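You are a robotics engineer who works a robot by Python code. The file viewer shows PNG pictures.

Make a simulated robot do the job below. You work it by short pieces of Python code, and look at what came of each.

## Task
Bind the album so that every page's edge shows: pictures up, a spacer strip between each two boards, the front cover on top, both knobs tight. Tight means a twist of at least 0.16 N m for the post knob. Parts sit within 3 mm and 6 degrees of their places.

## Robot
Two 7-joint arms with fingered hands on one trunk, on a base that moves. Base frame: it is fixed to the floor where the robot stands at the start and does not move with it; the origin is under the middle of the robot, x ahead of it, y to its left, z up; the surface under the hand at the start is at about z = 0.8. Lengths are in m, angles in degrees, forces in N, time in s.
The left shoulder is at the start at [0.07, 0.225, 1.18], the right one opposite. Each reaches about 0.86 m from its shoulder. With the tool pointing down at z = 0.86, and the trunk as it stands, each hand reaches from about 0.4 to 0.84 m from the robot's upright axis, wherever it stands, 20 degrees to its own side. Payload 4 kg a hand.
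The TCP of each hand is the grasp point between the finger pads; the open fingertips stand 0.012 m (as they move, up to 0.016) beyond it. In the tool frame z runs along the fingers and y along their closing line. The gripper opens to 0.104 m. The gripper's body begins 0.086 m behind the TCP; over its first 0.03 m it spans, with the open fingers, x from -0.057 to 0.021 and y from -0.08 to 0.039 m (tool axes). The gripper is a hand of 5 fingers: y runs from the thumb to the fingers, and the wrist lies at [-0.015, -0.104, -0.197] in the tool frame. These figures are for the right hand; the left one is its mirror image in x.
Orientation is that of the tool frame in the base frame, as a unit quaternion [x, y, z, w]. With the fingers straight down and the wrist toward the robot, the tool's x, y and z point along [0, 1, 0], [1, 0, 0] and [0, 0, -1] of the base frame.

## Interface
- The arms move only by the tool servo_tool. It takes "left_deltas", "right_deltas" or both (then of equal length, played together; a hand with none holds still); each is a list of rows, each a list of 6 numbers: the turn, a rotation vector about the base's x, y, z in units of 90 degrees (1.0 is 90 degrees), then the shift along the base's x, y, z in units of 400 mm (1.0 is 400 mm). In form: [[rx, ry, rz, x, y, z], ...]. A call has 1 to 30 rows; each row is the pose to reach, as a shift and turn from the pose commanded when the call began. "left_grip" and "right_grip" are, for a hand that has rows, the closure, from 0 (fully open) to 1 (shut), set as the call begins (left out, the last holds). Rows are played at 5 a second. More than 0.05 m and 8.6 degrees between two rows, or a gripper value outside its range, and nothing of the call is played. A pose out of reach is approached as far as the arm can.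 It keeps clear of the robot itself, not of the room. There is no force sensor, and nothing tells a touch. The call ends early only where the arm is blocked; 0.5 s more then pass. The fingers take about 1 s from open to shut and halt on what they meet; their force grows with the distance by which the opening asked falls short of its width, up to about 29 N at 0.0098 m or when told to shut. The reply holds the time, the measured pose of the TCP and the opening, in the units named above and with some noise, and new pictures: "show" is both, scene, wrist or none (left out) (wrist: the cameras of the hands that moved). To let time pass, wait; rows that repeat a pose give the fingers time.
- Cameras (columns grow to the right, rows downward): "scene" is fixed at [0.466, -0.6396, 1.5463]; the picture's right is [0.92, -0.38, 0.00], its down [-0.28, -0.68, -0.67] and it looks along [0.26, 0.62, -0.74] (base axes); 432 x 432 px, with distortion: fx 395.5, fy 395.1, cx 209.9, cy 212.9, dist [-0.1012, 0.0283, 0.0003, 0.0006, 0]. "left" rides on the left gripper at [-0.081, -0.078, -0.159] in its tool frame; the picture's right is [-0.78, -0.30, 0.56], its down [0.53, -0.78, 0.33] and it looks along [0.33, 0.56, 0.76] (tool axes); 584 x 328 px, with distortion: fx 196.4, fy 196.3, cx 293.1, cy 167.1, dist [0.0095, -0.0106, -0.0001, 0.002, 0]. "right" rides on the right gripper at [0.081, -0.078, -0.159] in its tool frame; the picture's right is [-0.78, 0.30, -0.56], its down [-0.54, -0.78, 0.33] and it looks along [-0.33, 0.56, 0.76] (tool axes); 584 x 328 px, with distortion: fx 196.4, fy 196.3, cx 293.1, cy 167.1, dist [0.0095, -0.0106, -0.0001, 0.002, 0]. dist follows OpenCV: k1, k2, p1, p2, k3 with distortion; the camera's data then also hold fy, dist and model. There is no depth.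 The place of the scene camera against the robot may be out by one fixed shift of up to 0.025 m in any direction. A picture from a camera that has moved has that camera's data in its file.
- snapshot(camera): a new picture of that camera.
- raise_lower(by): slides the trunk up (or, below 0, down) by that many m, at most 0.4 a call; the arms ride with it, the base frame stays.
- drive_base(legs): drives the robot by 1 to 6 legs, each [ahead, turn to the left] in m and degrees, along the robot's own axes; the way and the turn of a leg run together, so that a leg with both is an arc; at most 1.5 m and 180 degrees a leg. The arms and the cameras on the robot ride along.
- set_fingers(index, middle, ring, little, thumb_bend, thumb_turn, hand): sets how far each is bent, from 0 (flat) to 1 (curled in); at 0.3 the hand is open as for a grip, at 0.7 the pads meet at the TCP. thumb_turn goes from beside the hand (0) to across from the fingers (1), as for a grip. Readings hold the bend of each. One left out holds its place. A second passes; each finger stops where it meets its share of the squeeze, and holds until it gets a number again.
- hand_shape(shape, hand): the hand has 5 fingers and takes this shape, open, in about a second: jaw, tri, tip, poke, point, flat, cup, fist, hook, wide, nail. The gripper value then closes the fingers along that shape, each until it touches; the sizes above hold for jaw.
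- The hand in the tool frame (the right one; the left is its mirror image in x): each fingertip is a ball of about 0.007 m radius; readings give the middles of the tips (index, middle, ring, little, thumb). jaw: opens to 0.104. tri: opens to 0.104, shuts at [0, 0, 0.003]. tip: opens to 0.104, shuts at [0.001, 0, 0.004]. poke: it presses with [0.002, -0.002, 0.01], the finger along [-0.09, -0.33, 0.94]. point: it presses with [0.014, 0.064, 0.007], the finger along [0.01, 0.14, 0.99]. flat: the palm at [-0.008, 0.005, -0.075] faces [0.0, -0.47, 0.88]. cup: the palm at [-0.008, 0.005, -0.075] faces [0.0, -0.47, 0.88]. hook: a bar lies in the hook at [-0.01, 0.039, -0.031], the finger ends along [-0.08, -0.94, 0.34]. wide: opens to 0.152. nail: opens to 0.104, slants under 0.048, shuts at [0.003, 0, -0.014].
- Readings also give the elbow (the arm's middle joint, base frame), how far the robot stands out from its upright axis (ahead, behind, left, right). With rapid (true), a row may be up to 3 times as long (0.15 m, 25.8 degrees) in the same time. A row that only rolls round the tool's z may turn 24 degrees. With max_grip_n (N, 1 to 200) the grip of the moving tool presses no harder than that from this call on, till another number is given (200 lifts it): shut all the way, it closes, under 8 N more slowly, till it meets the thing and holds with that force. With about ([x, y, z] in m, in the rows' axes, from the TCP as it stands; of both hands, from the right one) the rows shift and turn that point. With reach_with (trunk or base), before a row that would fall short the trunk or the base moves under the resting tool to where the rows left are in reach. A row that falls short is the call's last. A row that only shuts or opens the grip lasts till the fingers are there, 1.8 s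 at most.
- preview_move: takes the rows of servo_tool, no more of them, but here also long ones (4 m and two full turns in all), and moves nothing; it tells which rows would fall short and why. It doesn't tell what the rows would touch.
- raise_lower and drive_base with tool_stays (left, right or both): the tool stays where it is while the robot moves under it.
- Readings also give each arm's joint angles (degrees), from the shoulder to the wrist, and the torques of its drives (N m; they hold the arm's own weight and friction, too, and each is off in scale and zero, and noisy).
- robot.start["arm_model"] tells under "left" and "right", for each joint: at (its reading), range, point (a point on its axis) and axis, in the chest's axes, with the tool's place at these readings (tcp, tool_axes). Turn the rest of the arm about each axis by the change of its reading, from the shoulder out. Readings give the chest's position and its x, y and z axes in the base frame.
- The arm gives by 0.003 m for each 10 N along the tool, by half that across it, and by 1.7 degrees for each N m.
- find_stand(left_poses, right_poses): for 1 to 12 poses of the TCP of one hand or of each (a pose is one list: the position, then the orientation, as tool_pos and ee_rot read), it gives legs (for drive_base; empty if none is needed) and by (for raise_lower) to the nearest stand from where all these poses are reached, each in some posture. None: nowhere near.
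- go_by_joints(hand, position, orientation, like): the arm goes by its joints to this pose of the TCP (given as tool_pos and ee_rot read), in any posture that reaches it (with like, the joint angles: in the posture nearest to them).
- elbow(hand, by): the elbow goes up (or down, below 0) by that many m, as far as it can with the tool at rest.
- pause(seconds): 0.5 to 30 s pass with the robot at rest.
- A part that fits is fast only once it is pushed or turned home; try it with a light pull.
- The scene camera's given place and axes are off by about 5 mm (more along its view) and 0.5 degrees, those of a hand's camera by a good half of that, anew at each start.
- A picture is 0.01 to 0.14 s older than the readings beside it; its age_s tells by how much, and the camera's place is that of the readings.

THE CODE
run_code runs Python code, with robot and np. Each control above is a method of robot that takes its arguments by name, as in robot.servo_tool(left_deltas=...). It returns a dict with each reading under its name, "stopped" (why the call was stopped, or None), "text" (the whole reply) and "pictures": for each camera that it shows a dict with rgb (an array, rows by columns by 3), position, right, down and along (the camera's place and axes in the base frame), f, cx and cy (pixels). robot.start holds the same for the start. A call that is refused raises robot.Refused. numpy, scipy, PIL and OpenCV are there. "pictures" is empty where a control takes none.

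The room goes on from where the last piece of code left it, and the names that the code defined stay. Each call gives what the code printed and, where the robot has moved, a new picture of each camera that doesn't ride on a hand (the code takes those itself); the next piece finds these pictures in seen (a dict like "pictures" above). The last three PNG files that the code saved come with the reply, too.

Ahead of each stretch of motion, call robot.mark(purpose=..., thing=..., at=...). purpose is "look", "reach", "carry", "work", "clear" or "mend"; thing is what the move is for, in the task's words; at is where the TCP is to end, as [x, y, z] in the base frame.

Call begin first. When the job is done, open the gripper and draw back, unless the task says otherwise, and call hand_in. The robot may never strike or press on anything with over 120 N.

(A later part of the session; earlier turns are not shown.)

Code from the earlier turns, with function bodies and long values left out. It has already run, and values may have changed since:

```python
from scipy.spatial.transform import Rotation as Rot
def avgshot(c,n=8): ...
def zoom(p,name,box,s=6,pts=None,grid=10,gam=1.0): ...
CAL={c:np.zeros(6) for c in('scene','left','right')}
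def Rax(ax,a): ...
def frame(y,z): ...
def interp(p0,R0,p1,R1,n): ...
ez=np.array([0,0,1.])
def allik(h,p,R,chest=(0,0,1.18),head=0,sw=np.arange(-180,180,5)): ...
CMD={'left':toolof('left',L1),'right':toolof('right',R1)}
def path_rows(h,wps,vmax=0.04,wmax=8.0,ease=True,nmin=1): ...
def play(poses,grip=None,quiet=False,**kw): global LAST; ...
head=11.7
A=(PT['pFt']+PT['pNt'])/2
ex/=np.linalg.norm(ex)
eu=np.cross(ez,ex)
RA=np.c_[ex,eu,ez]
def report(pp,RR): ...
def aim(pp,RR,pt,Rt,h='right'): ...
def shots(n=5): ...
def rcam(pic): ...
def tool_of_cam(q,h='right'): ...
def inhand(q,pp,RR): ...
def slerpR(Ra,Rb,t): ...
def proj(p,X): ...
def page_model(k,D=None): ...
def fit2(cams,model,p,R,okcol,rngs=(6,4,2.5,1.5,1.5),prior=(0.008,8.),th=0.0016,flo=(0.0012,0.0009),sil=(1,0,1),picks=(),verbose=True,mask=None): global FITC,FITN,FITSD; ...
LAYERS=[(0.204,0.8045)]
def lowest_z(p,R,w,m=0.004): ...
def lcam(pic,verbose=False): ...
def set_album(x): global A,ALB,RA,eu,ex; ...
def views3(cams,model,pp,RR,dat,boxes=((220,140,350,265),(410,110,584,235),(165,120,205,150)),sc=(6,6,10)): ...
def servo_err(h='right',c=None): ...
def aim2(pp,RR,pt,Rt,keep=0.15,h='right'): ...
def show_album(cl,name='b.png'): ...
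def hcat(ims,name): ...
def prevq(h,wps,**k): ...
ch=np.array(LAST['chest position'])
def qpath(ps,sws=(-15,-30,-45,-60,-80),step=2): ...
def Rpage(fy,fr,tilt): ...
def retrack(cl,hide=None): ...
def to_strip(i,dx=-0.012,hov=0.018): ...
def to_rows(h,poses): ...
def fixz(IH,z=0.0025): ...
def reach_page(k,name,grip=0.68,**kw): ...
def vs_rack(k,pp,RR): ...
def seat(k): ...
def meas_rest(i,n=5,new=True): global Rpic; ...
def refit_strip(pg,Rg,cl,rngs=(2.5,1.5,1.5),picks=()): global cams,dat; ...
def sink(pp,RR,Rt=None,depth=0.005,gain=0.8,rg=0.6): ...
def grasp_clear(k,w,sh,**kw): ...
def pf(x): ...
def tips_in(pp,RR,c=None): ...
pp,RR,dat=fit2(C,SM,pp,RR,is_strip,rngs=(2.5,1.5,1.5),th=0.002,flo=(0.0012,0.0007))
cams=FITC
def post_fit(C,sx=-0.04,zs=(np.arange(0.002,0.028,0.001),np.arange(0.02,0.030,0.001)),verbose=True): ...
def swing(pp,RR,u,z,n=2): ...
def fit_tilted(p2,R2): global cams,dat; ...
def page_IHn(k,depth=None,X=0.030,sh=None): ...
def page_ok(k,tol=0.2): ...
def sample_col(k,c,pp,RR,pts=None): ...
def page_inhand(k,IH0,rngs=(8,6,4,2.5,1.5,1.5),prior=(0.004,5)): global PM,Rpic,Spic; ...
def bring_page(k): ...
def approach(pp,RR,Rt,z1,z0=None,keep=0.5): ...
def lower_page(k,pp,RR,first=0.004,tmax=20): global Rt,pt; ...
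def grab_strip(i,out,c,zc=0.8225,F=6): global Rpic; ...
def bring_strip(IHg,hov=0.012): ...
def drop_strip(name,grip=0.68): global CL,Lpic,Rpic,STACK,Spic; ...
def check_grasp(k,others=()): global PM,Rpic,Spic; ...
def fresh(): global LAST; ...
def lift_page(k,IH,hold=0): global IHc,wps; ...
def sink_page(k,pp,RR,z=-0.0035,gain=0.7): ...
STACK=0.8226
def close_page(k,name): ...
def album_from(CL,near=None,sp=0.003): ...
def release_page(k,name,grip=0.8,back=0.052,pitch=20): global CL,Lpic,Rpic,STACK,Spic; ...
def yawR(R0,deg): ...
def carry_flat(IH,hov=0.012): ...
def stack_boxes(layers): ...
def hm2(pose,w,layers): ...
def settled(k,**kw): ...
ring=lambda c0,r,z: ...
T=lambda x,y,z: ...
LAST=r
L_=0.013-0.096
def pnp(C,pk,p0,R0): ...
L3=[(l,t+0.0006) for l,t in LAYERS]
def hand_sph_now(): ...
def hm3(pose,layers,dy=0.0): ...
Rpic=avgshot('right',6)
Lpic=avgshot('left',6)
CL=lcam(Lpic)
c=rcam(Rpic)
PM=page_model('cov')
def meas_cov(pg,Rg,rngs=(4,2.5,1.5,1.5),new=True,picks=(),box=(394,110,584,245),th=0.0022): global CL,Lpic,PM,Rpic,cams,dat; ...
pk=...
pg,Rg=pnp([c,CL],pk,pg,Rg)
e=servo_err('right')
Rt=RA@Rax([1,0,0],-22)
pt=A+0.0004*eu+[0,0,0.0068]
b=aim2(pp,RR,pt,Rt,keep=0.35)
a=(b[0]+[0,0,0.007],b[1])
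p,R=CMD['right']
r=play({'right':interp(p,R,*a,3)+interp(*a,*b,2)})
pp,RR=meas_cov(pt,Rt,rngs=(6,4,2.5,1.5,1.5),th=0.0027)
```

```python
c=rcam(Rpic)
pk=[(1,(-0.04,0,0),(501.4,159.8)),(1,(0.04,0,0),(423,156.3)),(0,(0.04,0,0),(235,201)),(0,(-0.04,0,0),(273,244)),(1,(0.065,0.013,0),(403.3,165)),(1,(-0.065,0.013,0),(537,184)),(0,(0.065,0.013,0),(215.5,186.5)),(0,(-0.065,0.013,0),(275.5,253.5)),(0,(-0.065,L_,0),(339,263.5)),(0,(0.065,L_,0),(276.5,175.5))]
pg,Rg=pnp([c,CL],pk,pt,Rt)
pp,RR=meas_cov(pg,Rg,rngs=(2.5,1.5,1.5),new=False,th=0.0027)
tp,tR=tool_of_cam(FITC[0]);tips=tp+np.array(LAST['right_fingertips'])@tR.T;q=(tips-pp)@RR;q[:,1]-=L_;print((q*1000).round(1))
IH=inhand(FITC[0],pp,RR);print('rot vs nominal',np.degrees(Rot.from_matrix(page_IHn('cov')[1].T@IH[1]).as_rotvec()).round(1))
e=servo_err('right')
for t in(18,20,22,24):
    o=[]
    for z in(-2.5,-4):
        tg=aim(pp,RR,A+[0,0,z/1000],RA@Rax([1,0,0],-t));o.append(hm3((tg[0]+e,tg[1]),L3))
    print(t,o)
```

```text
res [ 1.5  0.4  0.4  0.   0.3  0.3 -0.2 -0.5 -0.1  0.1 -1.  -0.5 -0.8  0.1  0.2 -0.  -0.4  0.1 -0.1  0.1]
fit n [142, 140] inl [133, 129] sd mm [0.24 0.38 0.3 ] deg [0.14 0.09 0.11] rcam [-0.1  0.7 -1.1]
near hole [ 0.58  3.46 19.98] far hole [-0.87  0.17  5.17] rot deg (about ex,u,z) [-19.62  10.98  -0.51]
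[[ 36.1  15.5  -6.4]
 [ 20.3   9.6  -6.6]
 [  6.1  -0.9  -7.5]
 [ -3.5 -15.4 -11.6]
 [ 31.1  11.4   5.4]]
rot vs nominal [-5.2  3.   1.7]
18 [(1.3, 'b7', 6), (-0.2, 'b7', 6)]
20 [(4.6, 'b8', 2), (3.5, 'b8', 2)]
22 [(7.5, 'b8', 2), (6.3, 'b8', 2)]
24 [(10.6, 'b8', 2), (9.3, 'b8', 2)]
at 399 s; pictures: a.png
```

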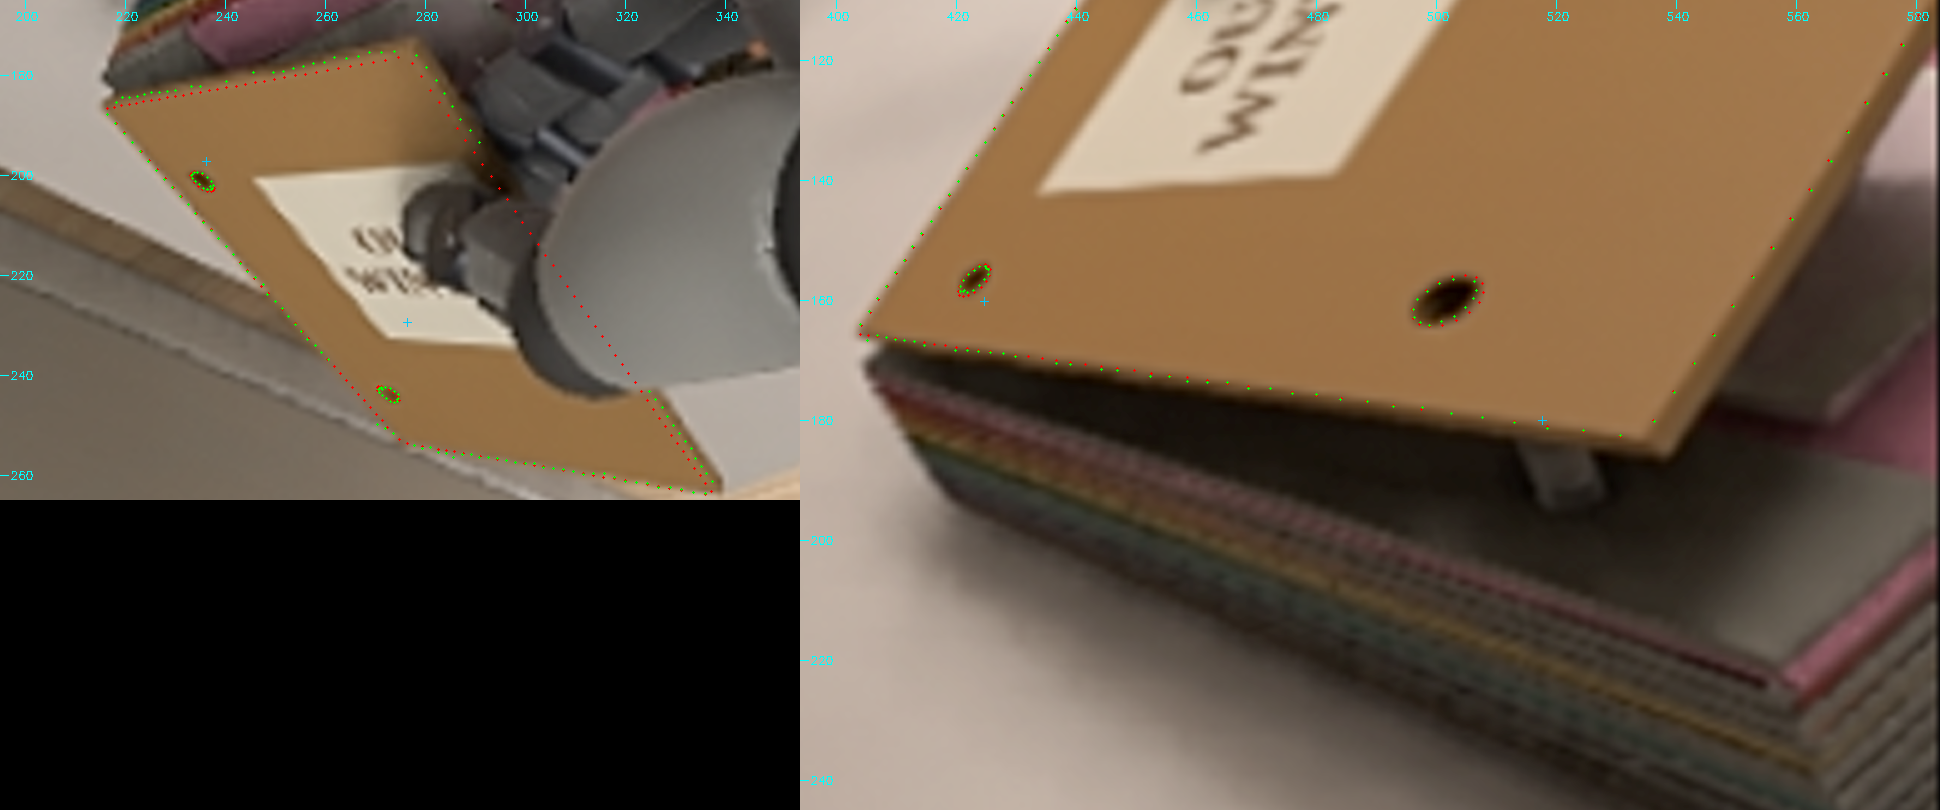

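```python
Rt=RA@Rax([1,0,0],-20);pt=A+0.0004*eu+[0,0,0.007];b=aim2(pp,RR,pt,Rt,keep=0.5);p,R=CMD['right']
r=play({'right':interp(p,R,*b,3)});print(r['right_fingertips'])
pp,RR=meas_cov(pt,Rt,rngs=(8,6,4,2.5,1.5,1.5),th=0.0027)
```

```text
servo err [ 1.6 -0.7 -0.5]
t 400.1 stopped=None
 right p=[0.7498 0.1623 0.8757] dp=[ 0.6 -1.4 -0.6] dR=[-0.14 -0.06  0.01] w=0.0000 q=[47.2, 11.0, -39.1, 75.8, 53.9, -83.5, 133.7] elbow=[0.5149, -0.1896, 0.9667]
[[0.0057, 0.0048, 0.0049], [-0.0109, 0.0021, 0.0033], [-0.0274, -0.0008, -0.0017], [-0.0416, 0.0011, -0.0124], [0.001, -0.0072, 0.0019]]
fit n [155, 130] inl [148, 118] sd mm [0.2  0.32 0.26] deg [0.15 0.1  0.1 ] rcam [-0.3  0.5 -0.8]
near hole [-1.   -2.33  6.58] far hole [-1.01 -1.56  6.98] rot deg (about ex,u,z) [-20.51  -0.38   0.5 ]
at 400 s; pictures: scene, a.png
```

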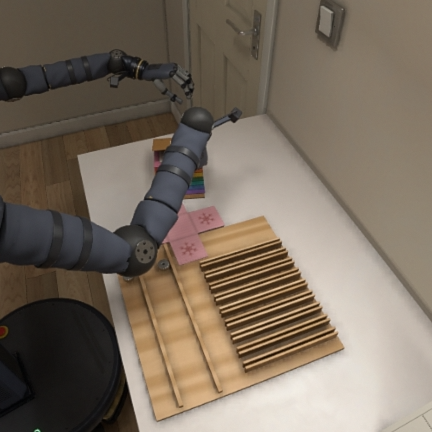

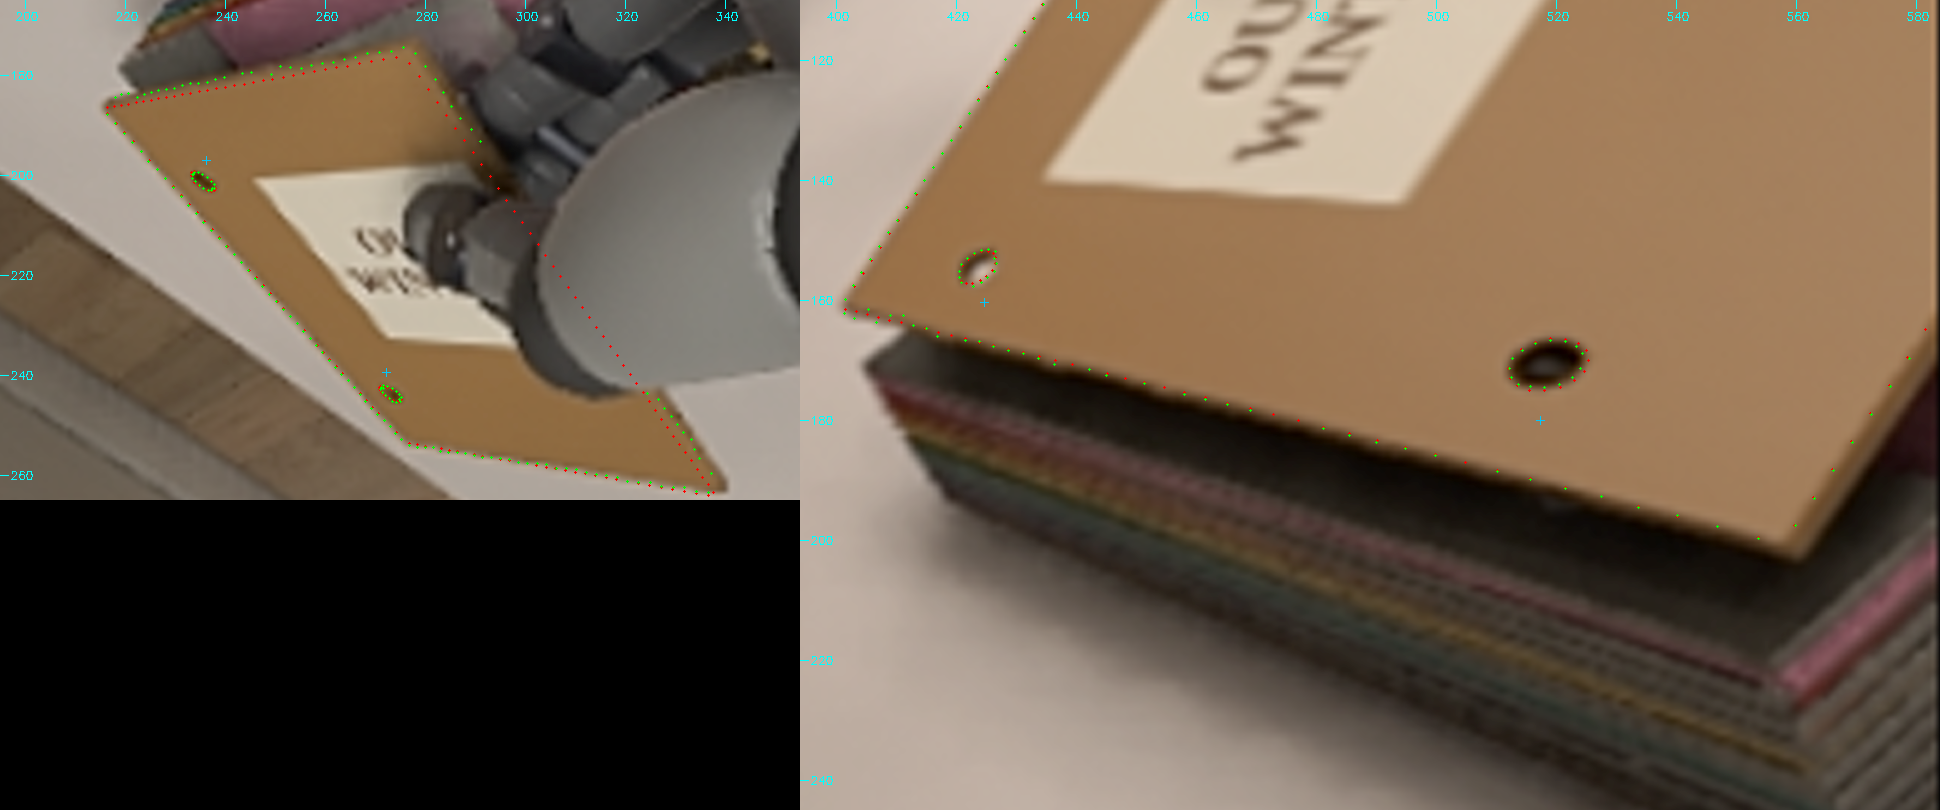

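```python
goal=A+0.0004*eu;pt=np.r_[(pp+(goal-pp)*0.75)[:2],A[2]+0.0048];Rt=slerpR(RR,RA@Rax([1,0,0],-20),0.8);t=aim(pp,RR,pt,Rt)
r=play({'right':[t]});print(r['right_fingertips'])
pp,RR=meas_cov(pt,Rt,rngs=(6,4,2.5,1.5,1.5),th=0.0027)
```

```text
t 400.7 stopped=None
 right p=[0.7493 0.1643 0.8735] dp=[-0.7 -0.6 -0.2] dR=[0.07 0.21 0.16] w=0.0000 q=[46.8, 10.8, -38.8, 75.3, 53.9, -82.7, 133.7] elbow=[0.5129, -0.1891, 0.9643]
[[0.0057, 0.0048, 0.0049], [-0.0109, 0.0021, 0.0033], [-0.0268, -0.0002, -0.0014], [-0.0416, 0.0011, -0.0124], [0.001, -0.0072, 0.0019]]
fit n [150, 127] inl [135, 115] sd mm [0.21 0.33 0.28] deg [0.15 0.1  0.1 ] rcam [-0.4 -0.3 -1. ]
near hole [-0.01  0.3   5.14] far hole [-0.01  0.31  5.13] rot deg (about ex,u,z) [-19.71   0.01   0.01]
at 401 s; pictures: scene, a.png
```

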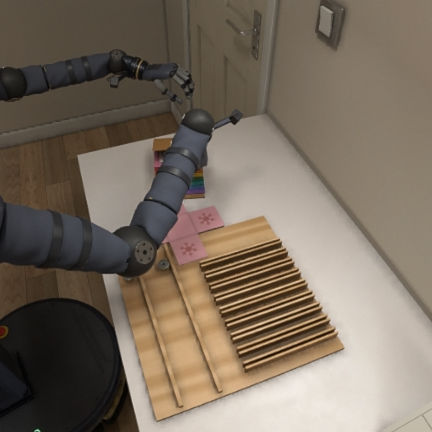

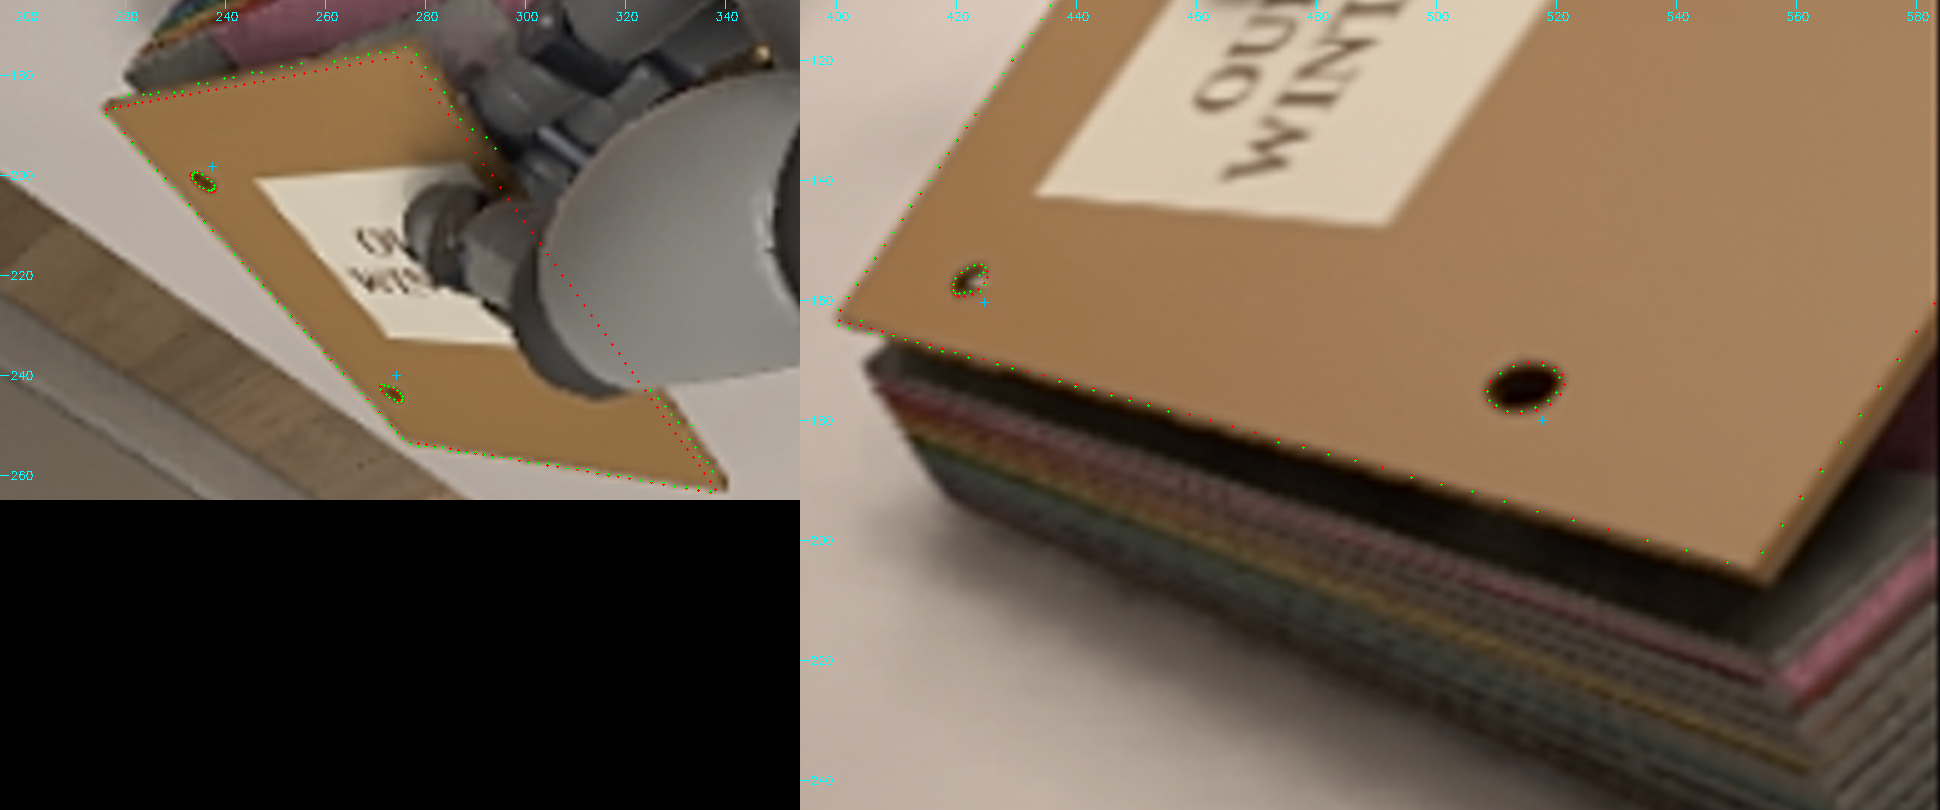

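```python
p,R=CMD['right'];sh=-0.0002*eu-0.0001*ex
r=play({'right':[(p+sh-[0,0,z],R) for z in(0.0028,0.0056,0.0082)]});print(r['right_fingertips'],r['right_joint torques'])
pp,RR=meas_cov(pp-[0,0,0.008],RR,rngs=(6,4,2.5,1.5,1.5),th=0.0027)
```

```text
t 401.6 stopped=None
 right p=[0.7496 0.1643 0.8649] dp=[-0.2 -0.4 -0.6] dR=[0.07 0.21 0.16] w=0.0000 q=[46.2, 10.6, -38.9, 74.4, 53.6, -81.7, 132.9] elbow=[0.5105, -0.1879, 0.964]
[[0.0057, 0.0048, 0.0049], [-0.0109, 0.0042, 0.004], [-0.0267, 0.0003, 0.0007], [-0.0416, 0.0011, -0.0124], [0.001, -0.0072, 0.0019]] [17.32, -1.72, 4.27, 5.05, 0.23, 0.47, 0.0]
fit n [138, 133] inl [111, 125] sd mm [0.2  0.31 0.29] deg [0.17 0.11 0.1 ] rcam [ 0.5  0.8 -1.7]
near hole [ 0.01  1.14 -3.68] far hole [ 0.    1.04 -2.45] rot deg (about ex,u,z) [-18.65  -0.86  -0.21]
at 402 s; pictures: scene, a.png
```

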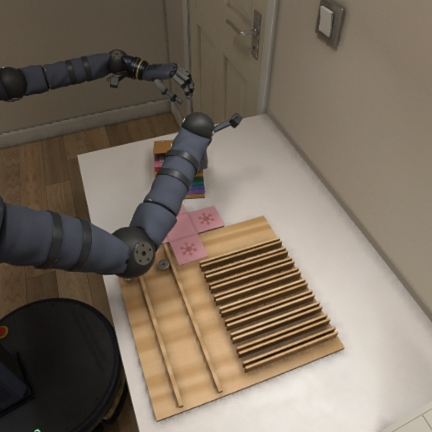

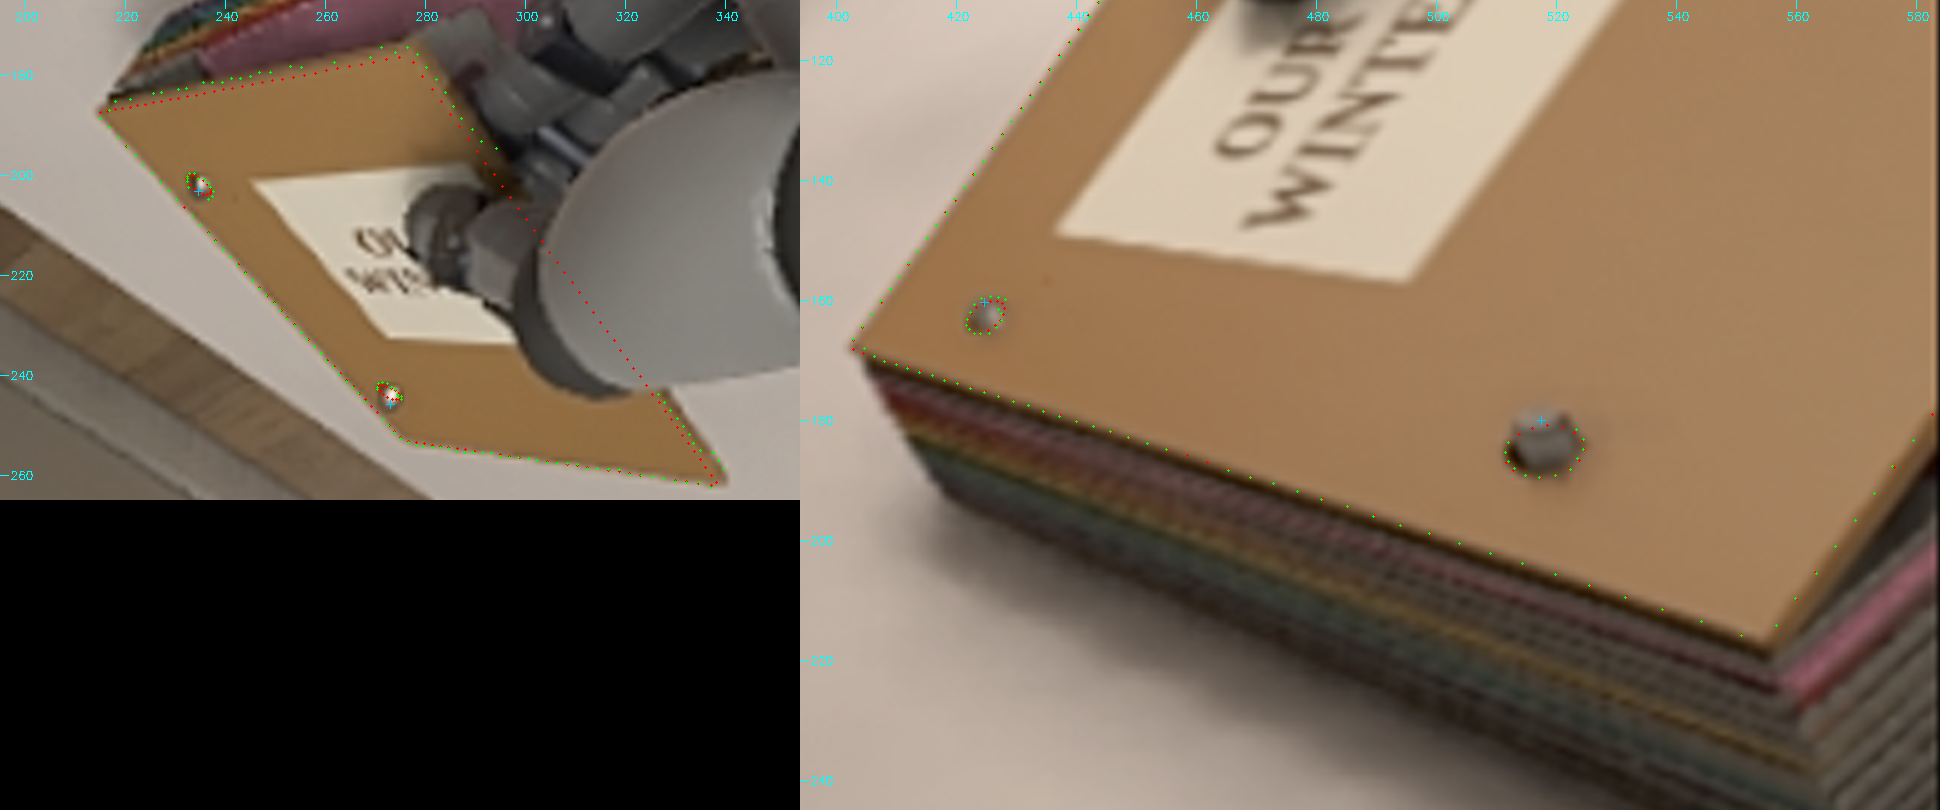

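```python
p,R=CMD['right'];w=0.017;rp=[]
for bk,pt_ in((0.002,8),(0.005,16),(0.010,23),(0.020,26),(0.036,26)):
    Rs_=Rax(ex,-pt_)@R;q=lowest_z(p-bk*eu,Rs_,w,m=0.003);q[2]=min(q[2],p[2]+0.001);rp.append((q,Rs_))
print([x[0].round(4) for x in rp]);ps=path_rows('right',rp,vmax=0.008,wmax=4);ok=prevq('right',rp);print(len(ps),ok,[hm2(x,w,L3)[0] for x in ps])
if ok[0]:
    robot.mark(purpose='clear',thing='front cover',at=rp[-1][0].tolist())
    r=play({'right':[CMD['right']]*1+ps},{'right':0.835})
    Rpic,Lpic,Spic=shots(5);CL=lcam(Lpic)
    hcat([zoom(Rpic,None,(130,100,380,320),4,gam=.8,grid=20),zoom(Lpic,None,(394,100,584,265),5,gam=.8,grid=20)],'b.png')
    pp,RR=meas_cov(np.r_[A[:2],STACK+0.0028],RA,rngs=(6,4,2.5,1.5,1.5),new=False,th=0.0027)
```

```text
[array([0.7492, 0.1628, 0.8665]), array([0.7483, 0.16  , 0.866 ]), array([0.7468, 0.1552, 0.861 ]), array([0.7438, 0.1457, 0.861 ]), array([0.739 , 0.1304, 0.856 ])]
10 (True, 5, 'every row is in reach') [np.float64(-1.6), np.float64(0.6), np.float64(2.7), np.float64(4.8), np.float64(5.3), np.float64(4.8), np.float64(4.9), np.float64(4.6), np.float64(5.3), np.float64(4.8)]
t 405.1 stopped=None
 right p=[0.7387 0.1303 0.8548] dp=[-0.3 -0.1 -1.2] dR=[-0.04  0.03 -0.07] w=0.0183 q=[59.9, 8.8, -54.4, 64.8, 56.4, -98.8, 142.0] elbow=[0.5512, -0.1665, 1.0265]
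fit n [161, 116] inl [149, 112] sd mm [0.23 0.36 0.36] deg [0.17 0.12 0.09] rcam [-0.1 -0.4 -1.3]
near hole [ 0.11  0.63 -8.2 ] far hole [ 0.11  1.28 -8.02] rot deg (about ex,u,z) [-0.16 -0.13  0.47]
at 405 s; pictures: scene, b.png, a.png
```

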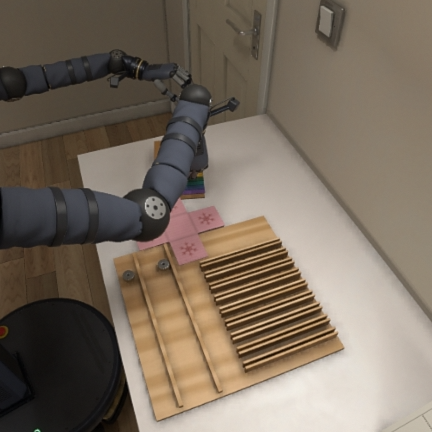

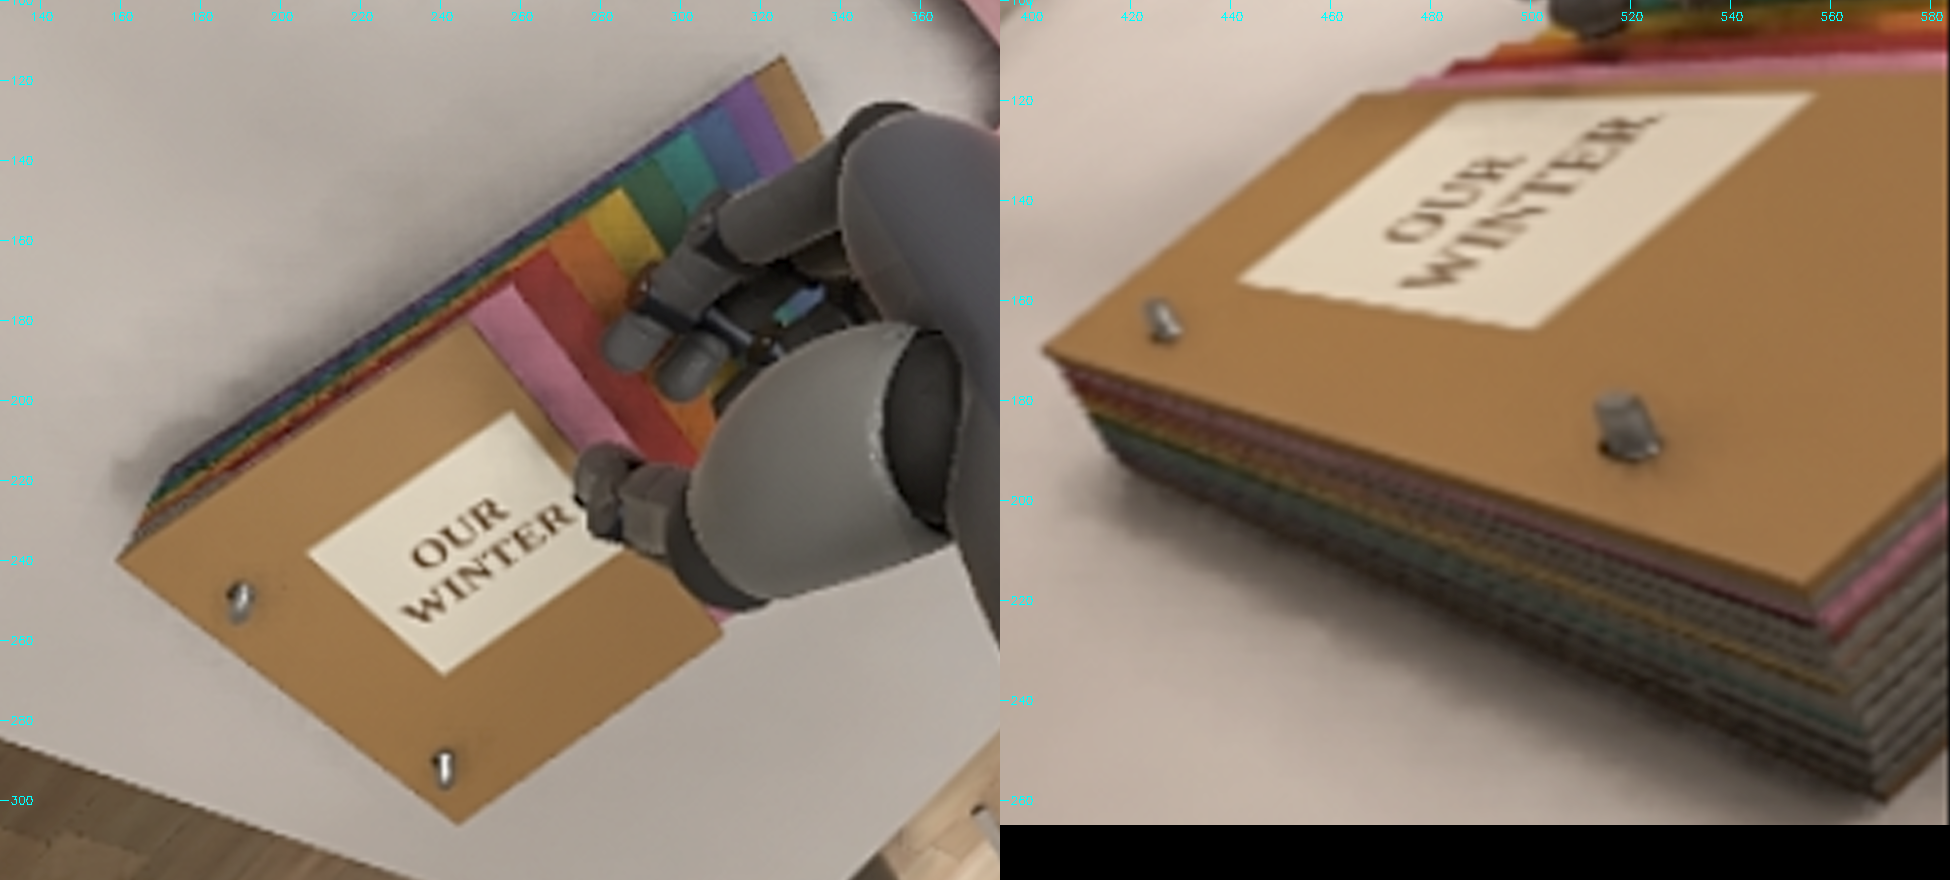

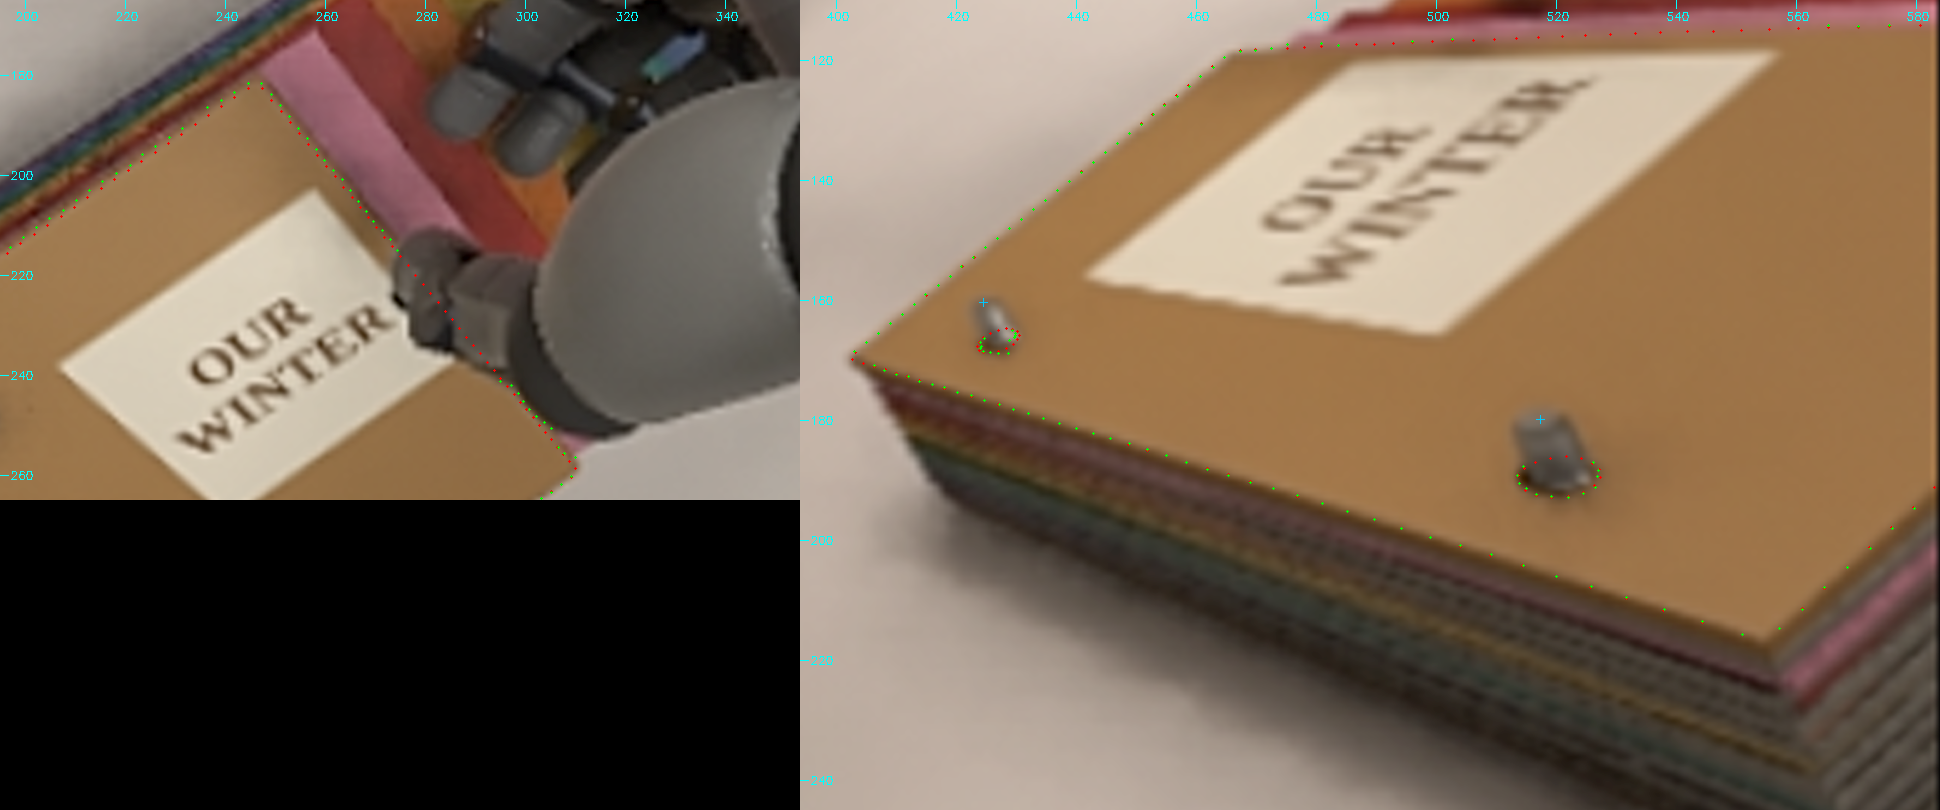

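```python
STACK=0.8395;LAYERS.append((0.096,0.8395));retrack(CL)
Sp=avgshot('scene',10);Rp=avgshot('right',8)
hcat([zoom(Sp,None,(110,245,190,295),12,gam=.9,grid=10),zoom(Rp,None,(434,0,584,150),6,gam=.8,grid=20)],'a.png')
hcat([zoom(Rp,None,(0,0,584,328),3,gam=.8,grid=50)],'b.png')
print(A,ex,eu)
print(robot.start['arm_model']['right'])
print(LAST['text'])
```

```text
album mm [11.82  1.44] deg -1.44 sd [0.24 0.2 ] {'p0-1': (-0.23, 3), 'p0+1': (-0.23, 4), 't0': (0.16, 7), 'p1+1': (0.07, 4), 't1': (-1.97, 2), 'edge': (0.23, 27)}
[0.741  0.2418 0.8476] [ 0.9624 -0.2716  0.    ] [0.2716 0.9624 0.    ]
{'at': [72.64, 52.06, -40.95, 107.52, -118.5, 99.76, -140.92], 'range': [[-66.0, 170.0], [-23.0, 147.0], [-147.0, 147.0], [2.0, 144.0], [-164.0, 164.0], [-115.0, 115.0], [-172.0, 172.0]], 'point': [[0.0698, -0.1549, 0.0001], [0.0698, -0.2249, 0.0001], [0.1279, -0.303, -0.018], [0.2778, -0.4771, -0.049], [0.3438, -0.4281, 0.01], [0.451, -0.297, 0.1355], [0.4841, -0.297, 0.0916]], 'axis': [[0.0, -1.0, 0.0001], [-0.2982, -0.0001, -0.9545], [0.5868, -0.7887, -0.1833], [-0.3731, -0.4643, 0.8033], [0.5087, 0.6217, 0.5956], [-0.5038, 0.7759, -0.3796], [0.6018, 0.0, -0.7986]], 'slides': [False, False, False, False, False, False, False], 'tcp': [0.5554, -0.282, -0.0617], 'tool_axes': [[-0.0003, 1.0, -0.0003], [1.0, 0.0003, 0.0], [0.0, -0.0003, -1.0]]}
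t: 405.1
left_tool_pos: [0.8077, 0.3509, 0.9071]
left_ee_rot: [0.838, 0.426, 0.153, 0.304]
left_grip_width: 0.0212
left_shape: jaw
left_bend: [0.62, 0.62, 0.62, 0.62, 0.62, 1.0]
left_fingertips: [[-0.0057, 0.0169, 0.0043], [0.0116, 0.0168, 0.0039], [0.0268, 0.0185, 0.0005], [0.0421, 0.0204, -0.0118], [0.0007, -0.0185, 0.0033]]
left_joint angles: [46.9, 35.1, -40.3, 62.2, 118.4, -38.5, -72.0]
left_joint torques: [17.34, 4.44, 4.6, 4.08, 1.05, 0.67, 0.25]
left_elbow: [0.3417, 0.4676, 1.0036]
right_tool_pos: [0.7387, 0.1303, 0.8548]
right_ee_rot: [0.931, 0.016, -0.043, -0.363]
right_grip_width: 0.0183
right_shape: jaw
right_bend: [0.63, 0.63, 0.63, 0.63, 0.63, 1.0]
right_fingertips: [[0.0063, 0.0163, 0.0035], [-0.0105, 0.0154, 0.0032], [-0.0276, 0.0159, 0.0009], [-0.0422, 0.0185, -0.012], [0.0008, -0.0169, 0.0035]]
right_joint angles: [59.9, 8.8, -54.4, 64.8, 56.4, -98.8, 142.0]
right_joint torques: [18.89, -1.55, 5.5, 3.49, 0.01, -0.16, -0.03]
right_elbow: [0.5512, -0.1665, 1.0265]
right joints allow a turn about the tool's z of: [50.0, -220.0]
trunk travel left (down, up): [-0.675, 0.265]
robot x, y, heading: [0.1455, 0.0186, 11.7]
stands out: [0.766, 0.27, 0.482, 0.34]
chest position: [0.1453, 0.0149, 1.1798]
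chest axes: [[0.9792, 0.2029, -0.0002], [-0.2029, 0.9792, -0.0001], [0.0002, 0.0001, 1.0]]
at 405 s; pictures: a.png, b.png
```

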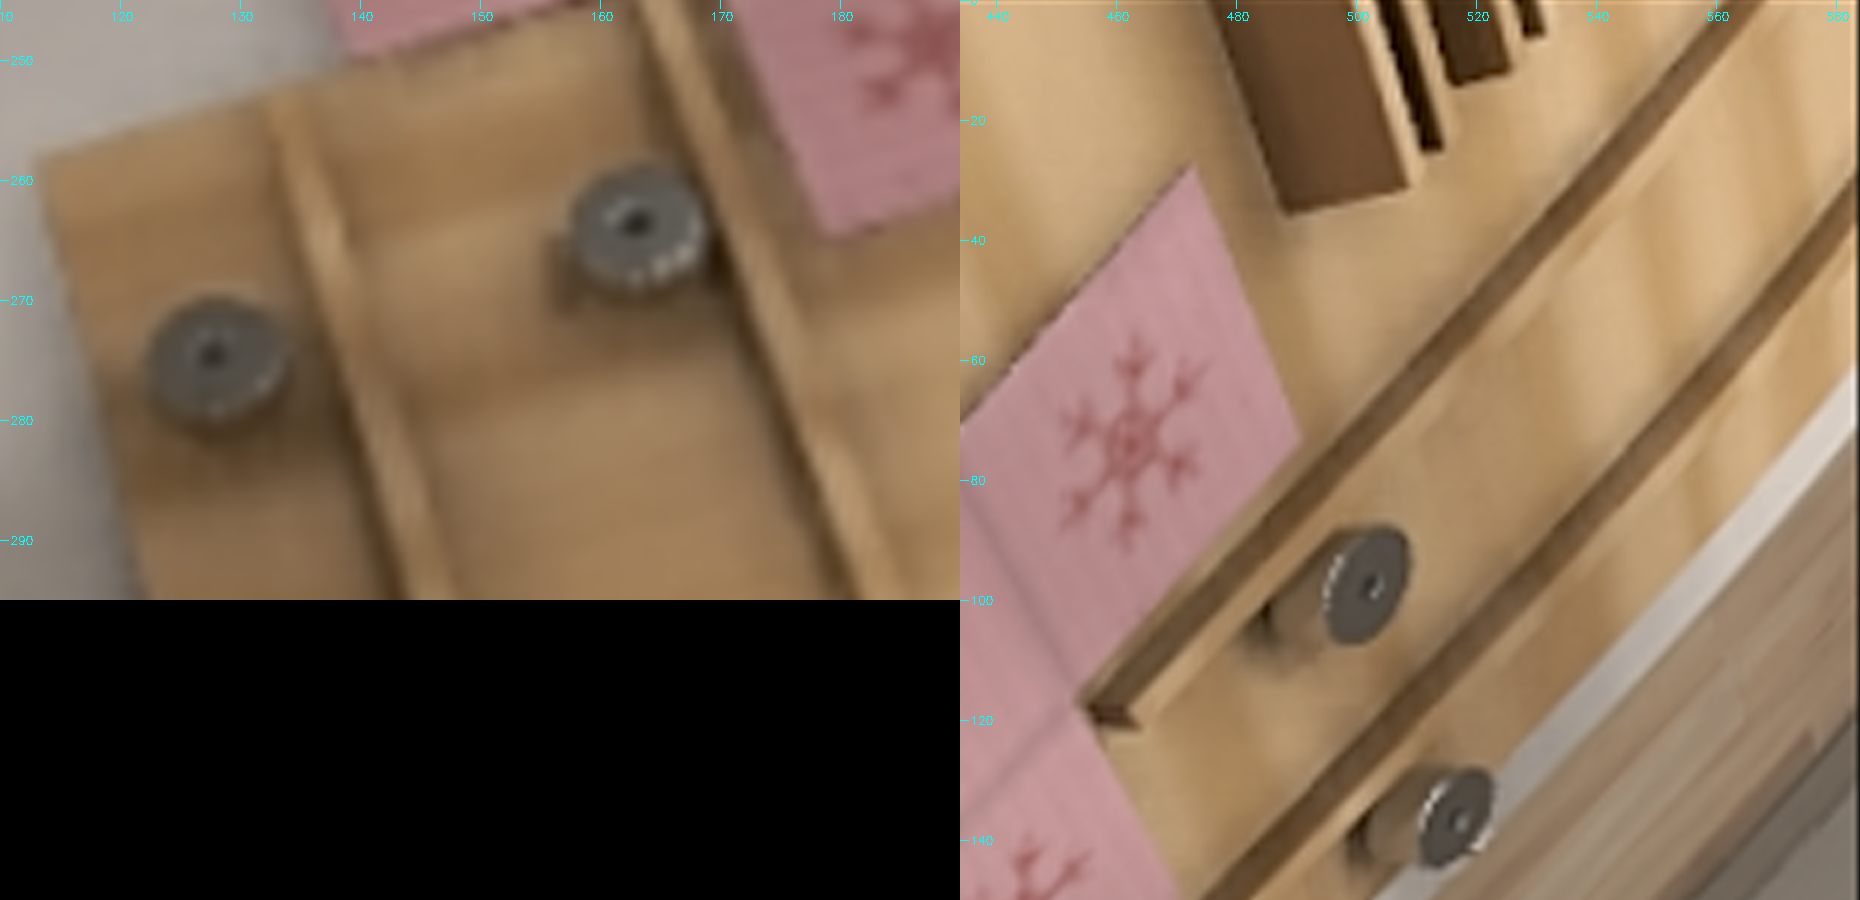

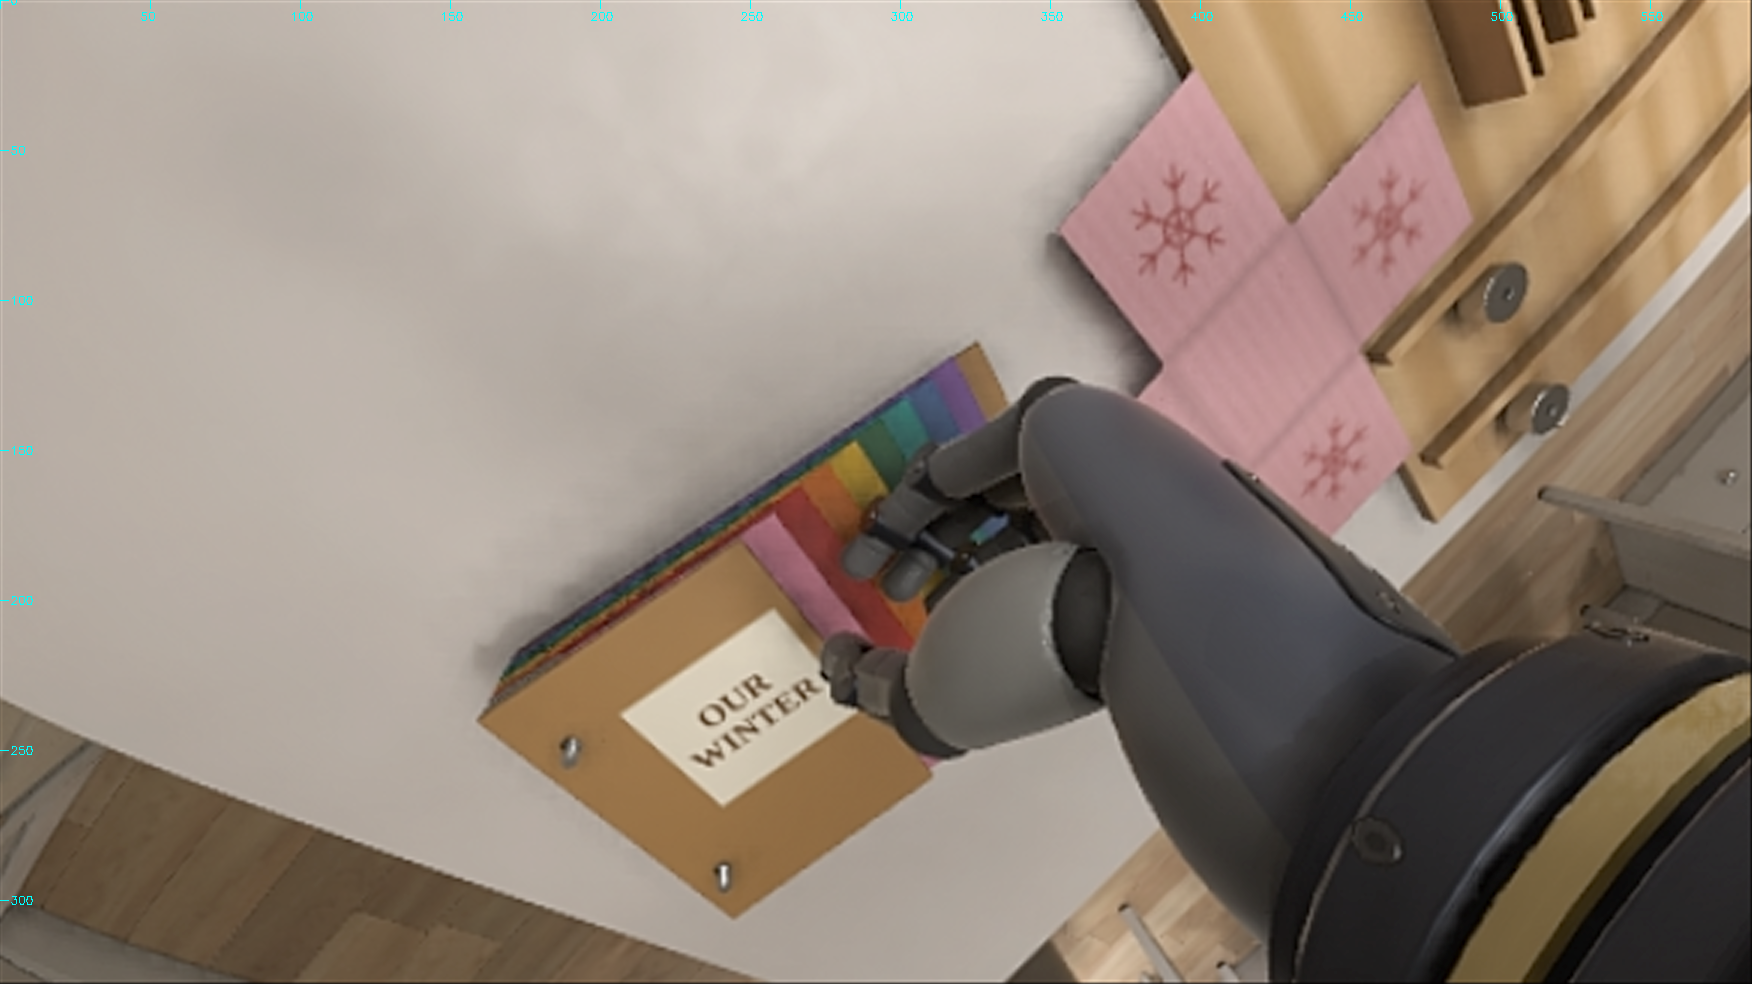

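```python
set_album(np.array([0.01287,-0.00125,np.radians(-3.07)]));print(A,ex)
print(CAL)
Lp=avgshot('left',10);cl=lcam(Lp,True);c=rcam(Rp)
P_=np.vstack([ring(A+s*0.04*ex,r_,z) for s in(-1,1) for r_,z in((0.0021,0),(0.0025,-0.008))])
hcat([zoom(Lp,None,(415,152,440,177),18,pts=proj(cl,P_),gam=.6,grid=10),zoom(Lp,None,(506,172,531,197),18,pts=proj(cl,P_),gam=.6,grid=10),zoom(Rp,None,(177,238,202,263),18,pts=proj(c,P_),gam=.6,grid=10),zoom(Rp,None,(229,280,254,305),18,pts=proj(c,P_),gam=.6,grid=10)],'a.png')
for h in('right','left'):
  for nm,s_ in(('near',-1),('far',1)):
    P0=A+s_*0.04*ex+[0,0,0.006];o=[]
    for psi in range(-180,180,15):
        R=frame([np.cos(np.radians(psi)),np.sin(np.radians(psi)),0],-ez)
        sol=[x for x in allik(h,P0,R,ch,head,sw=np.arange(-90,1,10)) if x[3][5]<0 and x[2]>3 and x[3][3]>18]
        if sol: b=max(sol,key=lambda x:x[2]);o.append('%d:%s'%(psi,np.round(b[3][3:]).astype(int).tolist()))
    print(h,nm,' '.join(o))
```

```text
[0.7414 0.2389 0.8476] [ 0.9543 -0.2988  0.    ]
{'scene': array([ 0.0056, -0.0005,  0.0004,  0.014 , -0.004 ,  0.0076]), 'left': array([ 0.0061, -0.0001,  0.0043, -0.0028,  0.0049,  0.0049]), 'right': array([ 0.0039, -0.0061,  0.0026,  0.0001,  0.002 ,  0.0074])}
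bg 7 [ 0.06 -0.   -0.14] [-0.24  0.04  0.34] res 1.8
right near -30:[45, 41, -94, 108] -15:[57, 38, -89, 99] 0:[65, 37, -82, 89] 15:[70, 38, -74, 77] 30:[73, 41, -65, 62] 45:[73, 49, -56, 44] 60:[70, 61, -50, 21] 75:[64, 78, -47, -6] 90:[56, 95, -51, -33] 105:[43, 107, -60, -58] 120:[21, 115, -73, -83]
right far -15:[41, 39, -79, 88] 0:[51, 39, -73, 78] 15:[57, 42, -65, 65] 30:[59, 48, -57, 48] 45:[57, 59, -50, 27] 60:[52, 83, -42, 1] 75:[42, 103, -45, -30] 90:[24, 120, -56, -60]
left near -135:[21, 116, -103, -130] -120:[36, 121, -92, -112] -105:[49, 122, -80, -96] -90:[59, 120, -69, -80] -75:[69, 106, -63, -60] -60:[78, 96, -55, -39] -45:[85, 82, -50, -15] -30:[91, 69, -43, 15] -15:[96, 54, -49, 41] 0:[98, 44, -58, 62] 15:[98, 40, -69, 79] 30:[96, 40, -79, 93] 45:[92, 42, -88, 105] 60:[86, 46, -96, 117] 75:[79, 51, -102, 127] 90:[70, 57, -107, 137] 105:[61, 63, -110, 146]
left far -75:[37, 122, -65, -75] -60:[52, 113, -53, -52] -45:[63, 99, -44, -26] -30:[70, 80, -42, 4] -15:[75, 62, -46, 32] 0:[77, 51, -54, 54] 15:[77, 45, -63, 72] 30:[74, 44, -73, 86] 45:[69, 45, -82, 97] 60:[61, 47, -89, 107] 75:[50, 51, -94, 115] 90:[34, 55, -98, 121]
at 405 s; pictures: a.png
```

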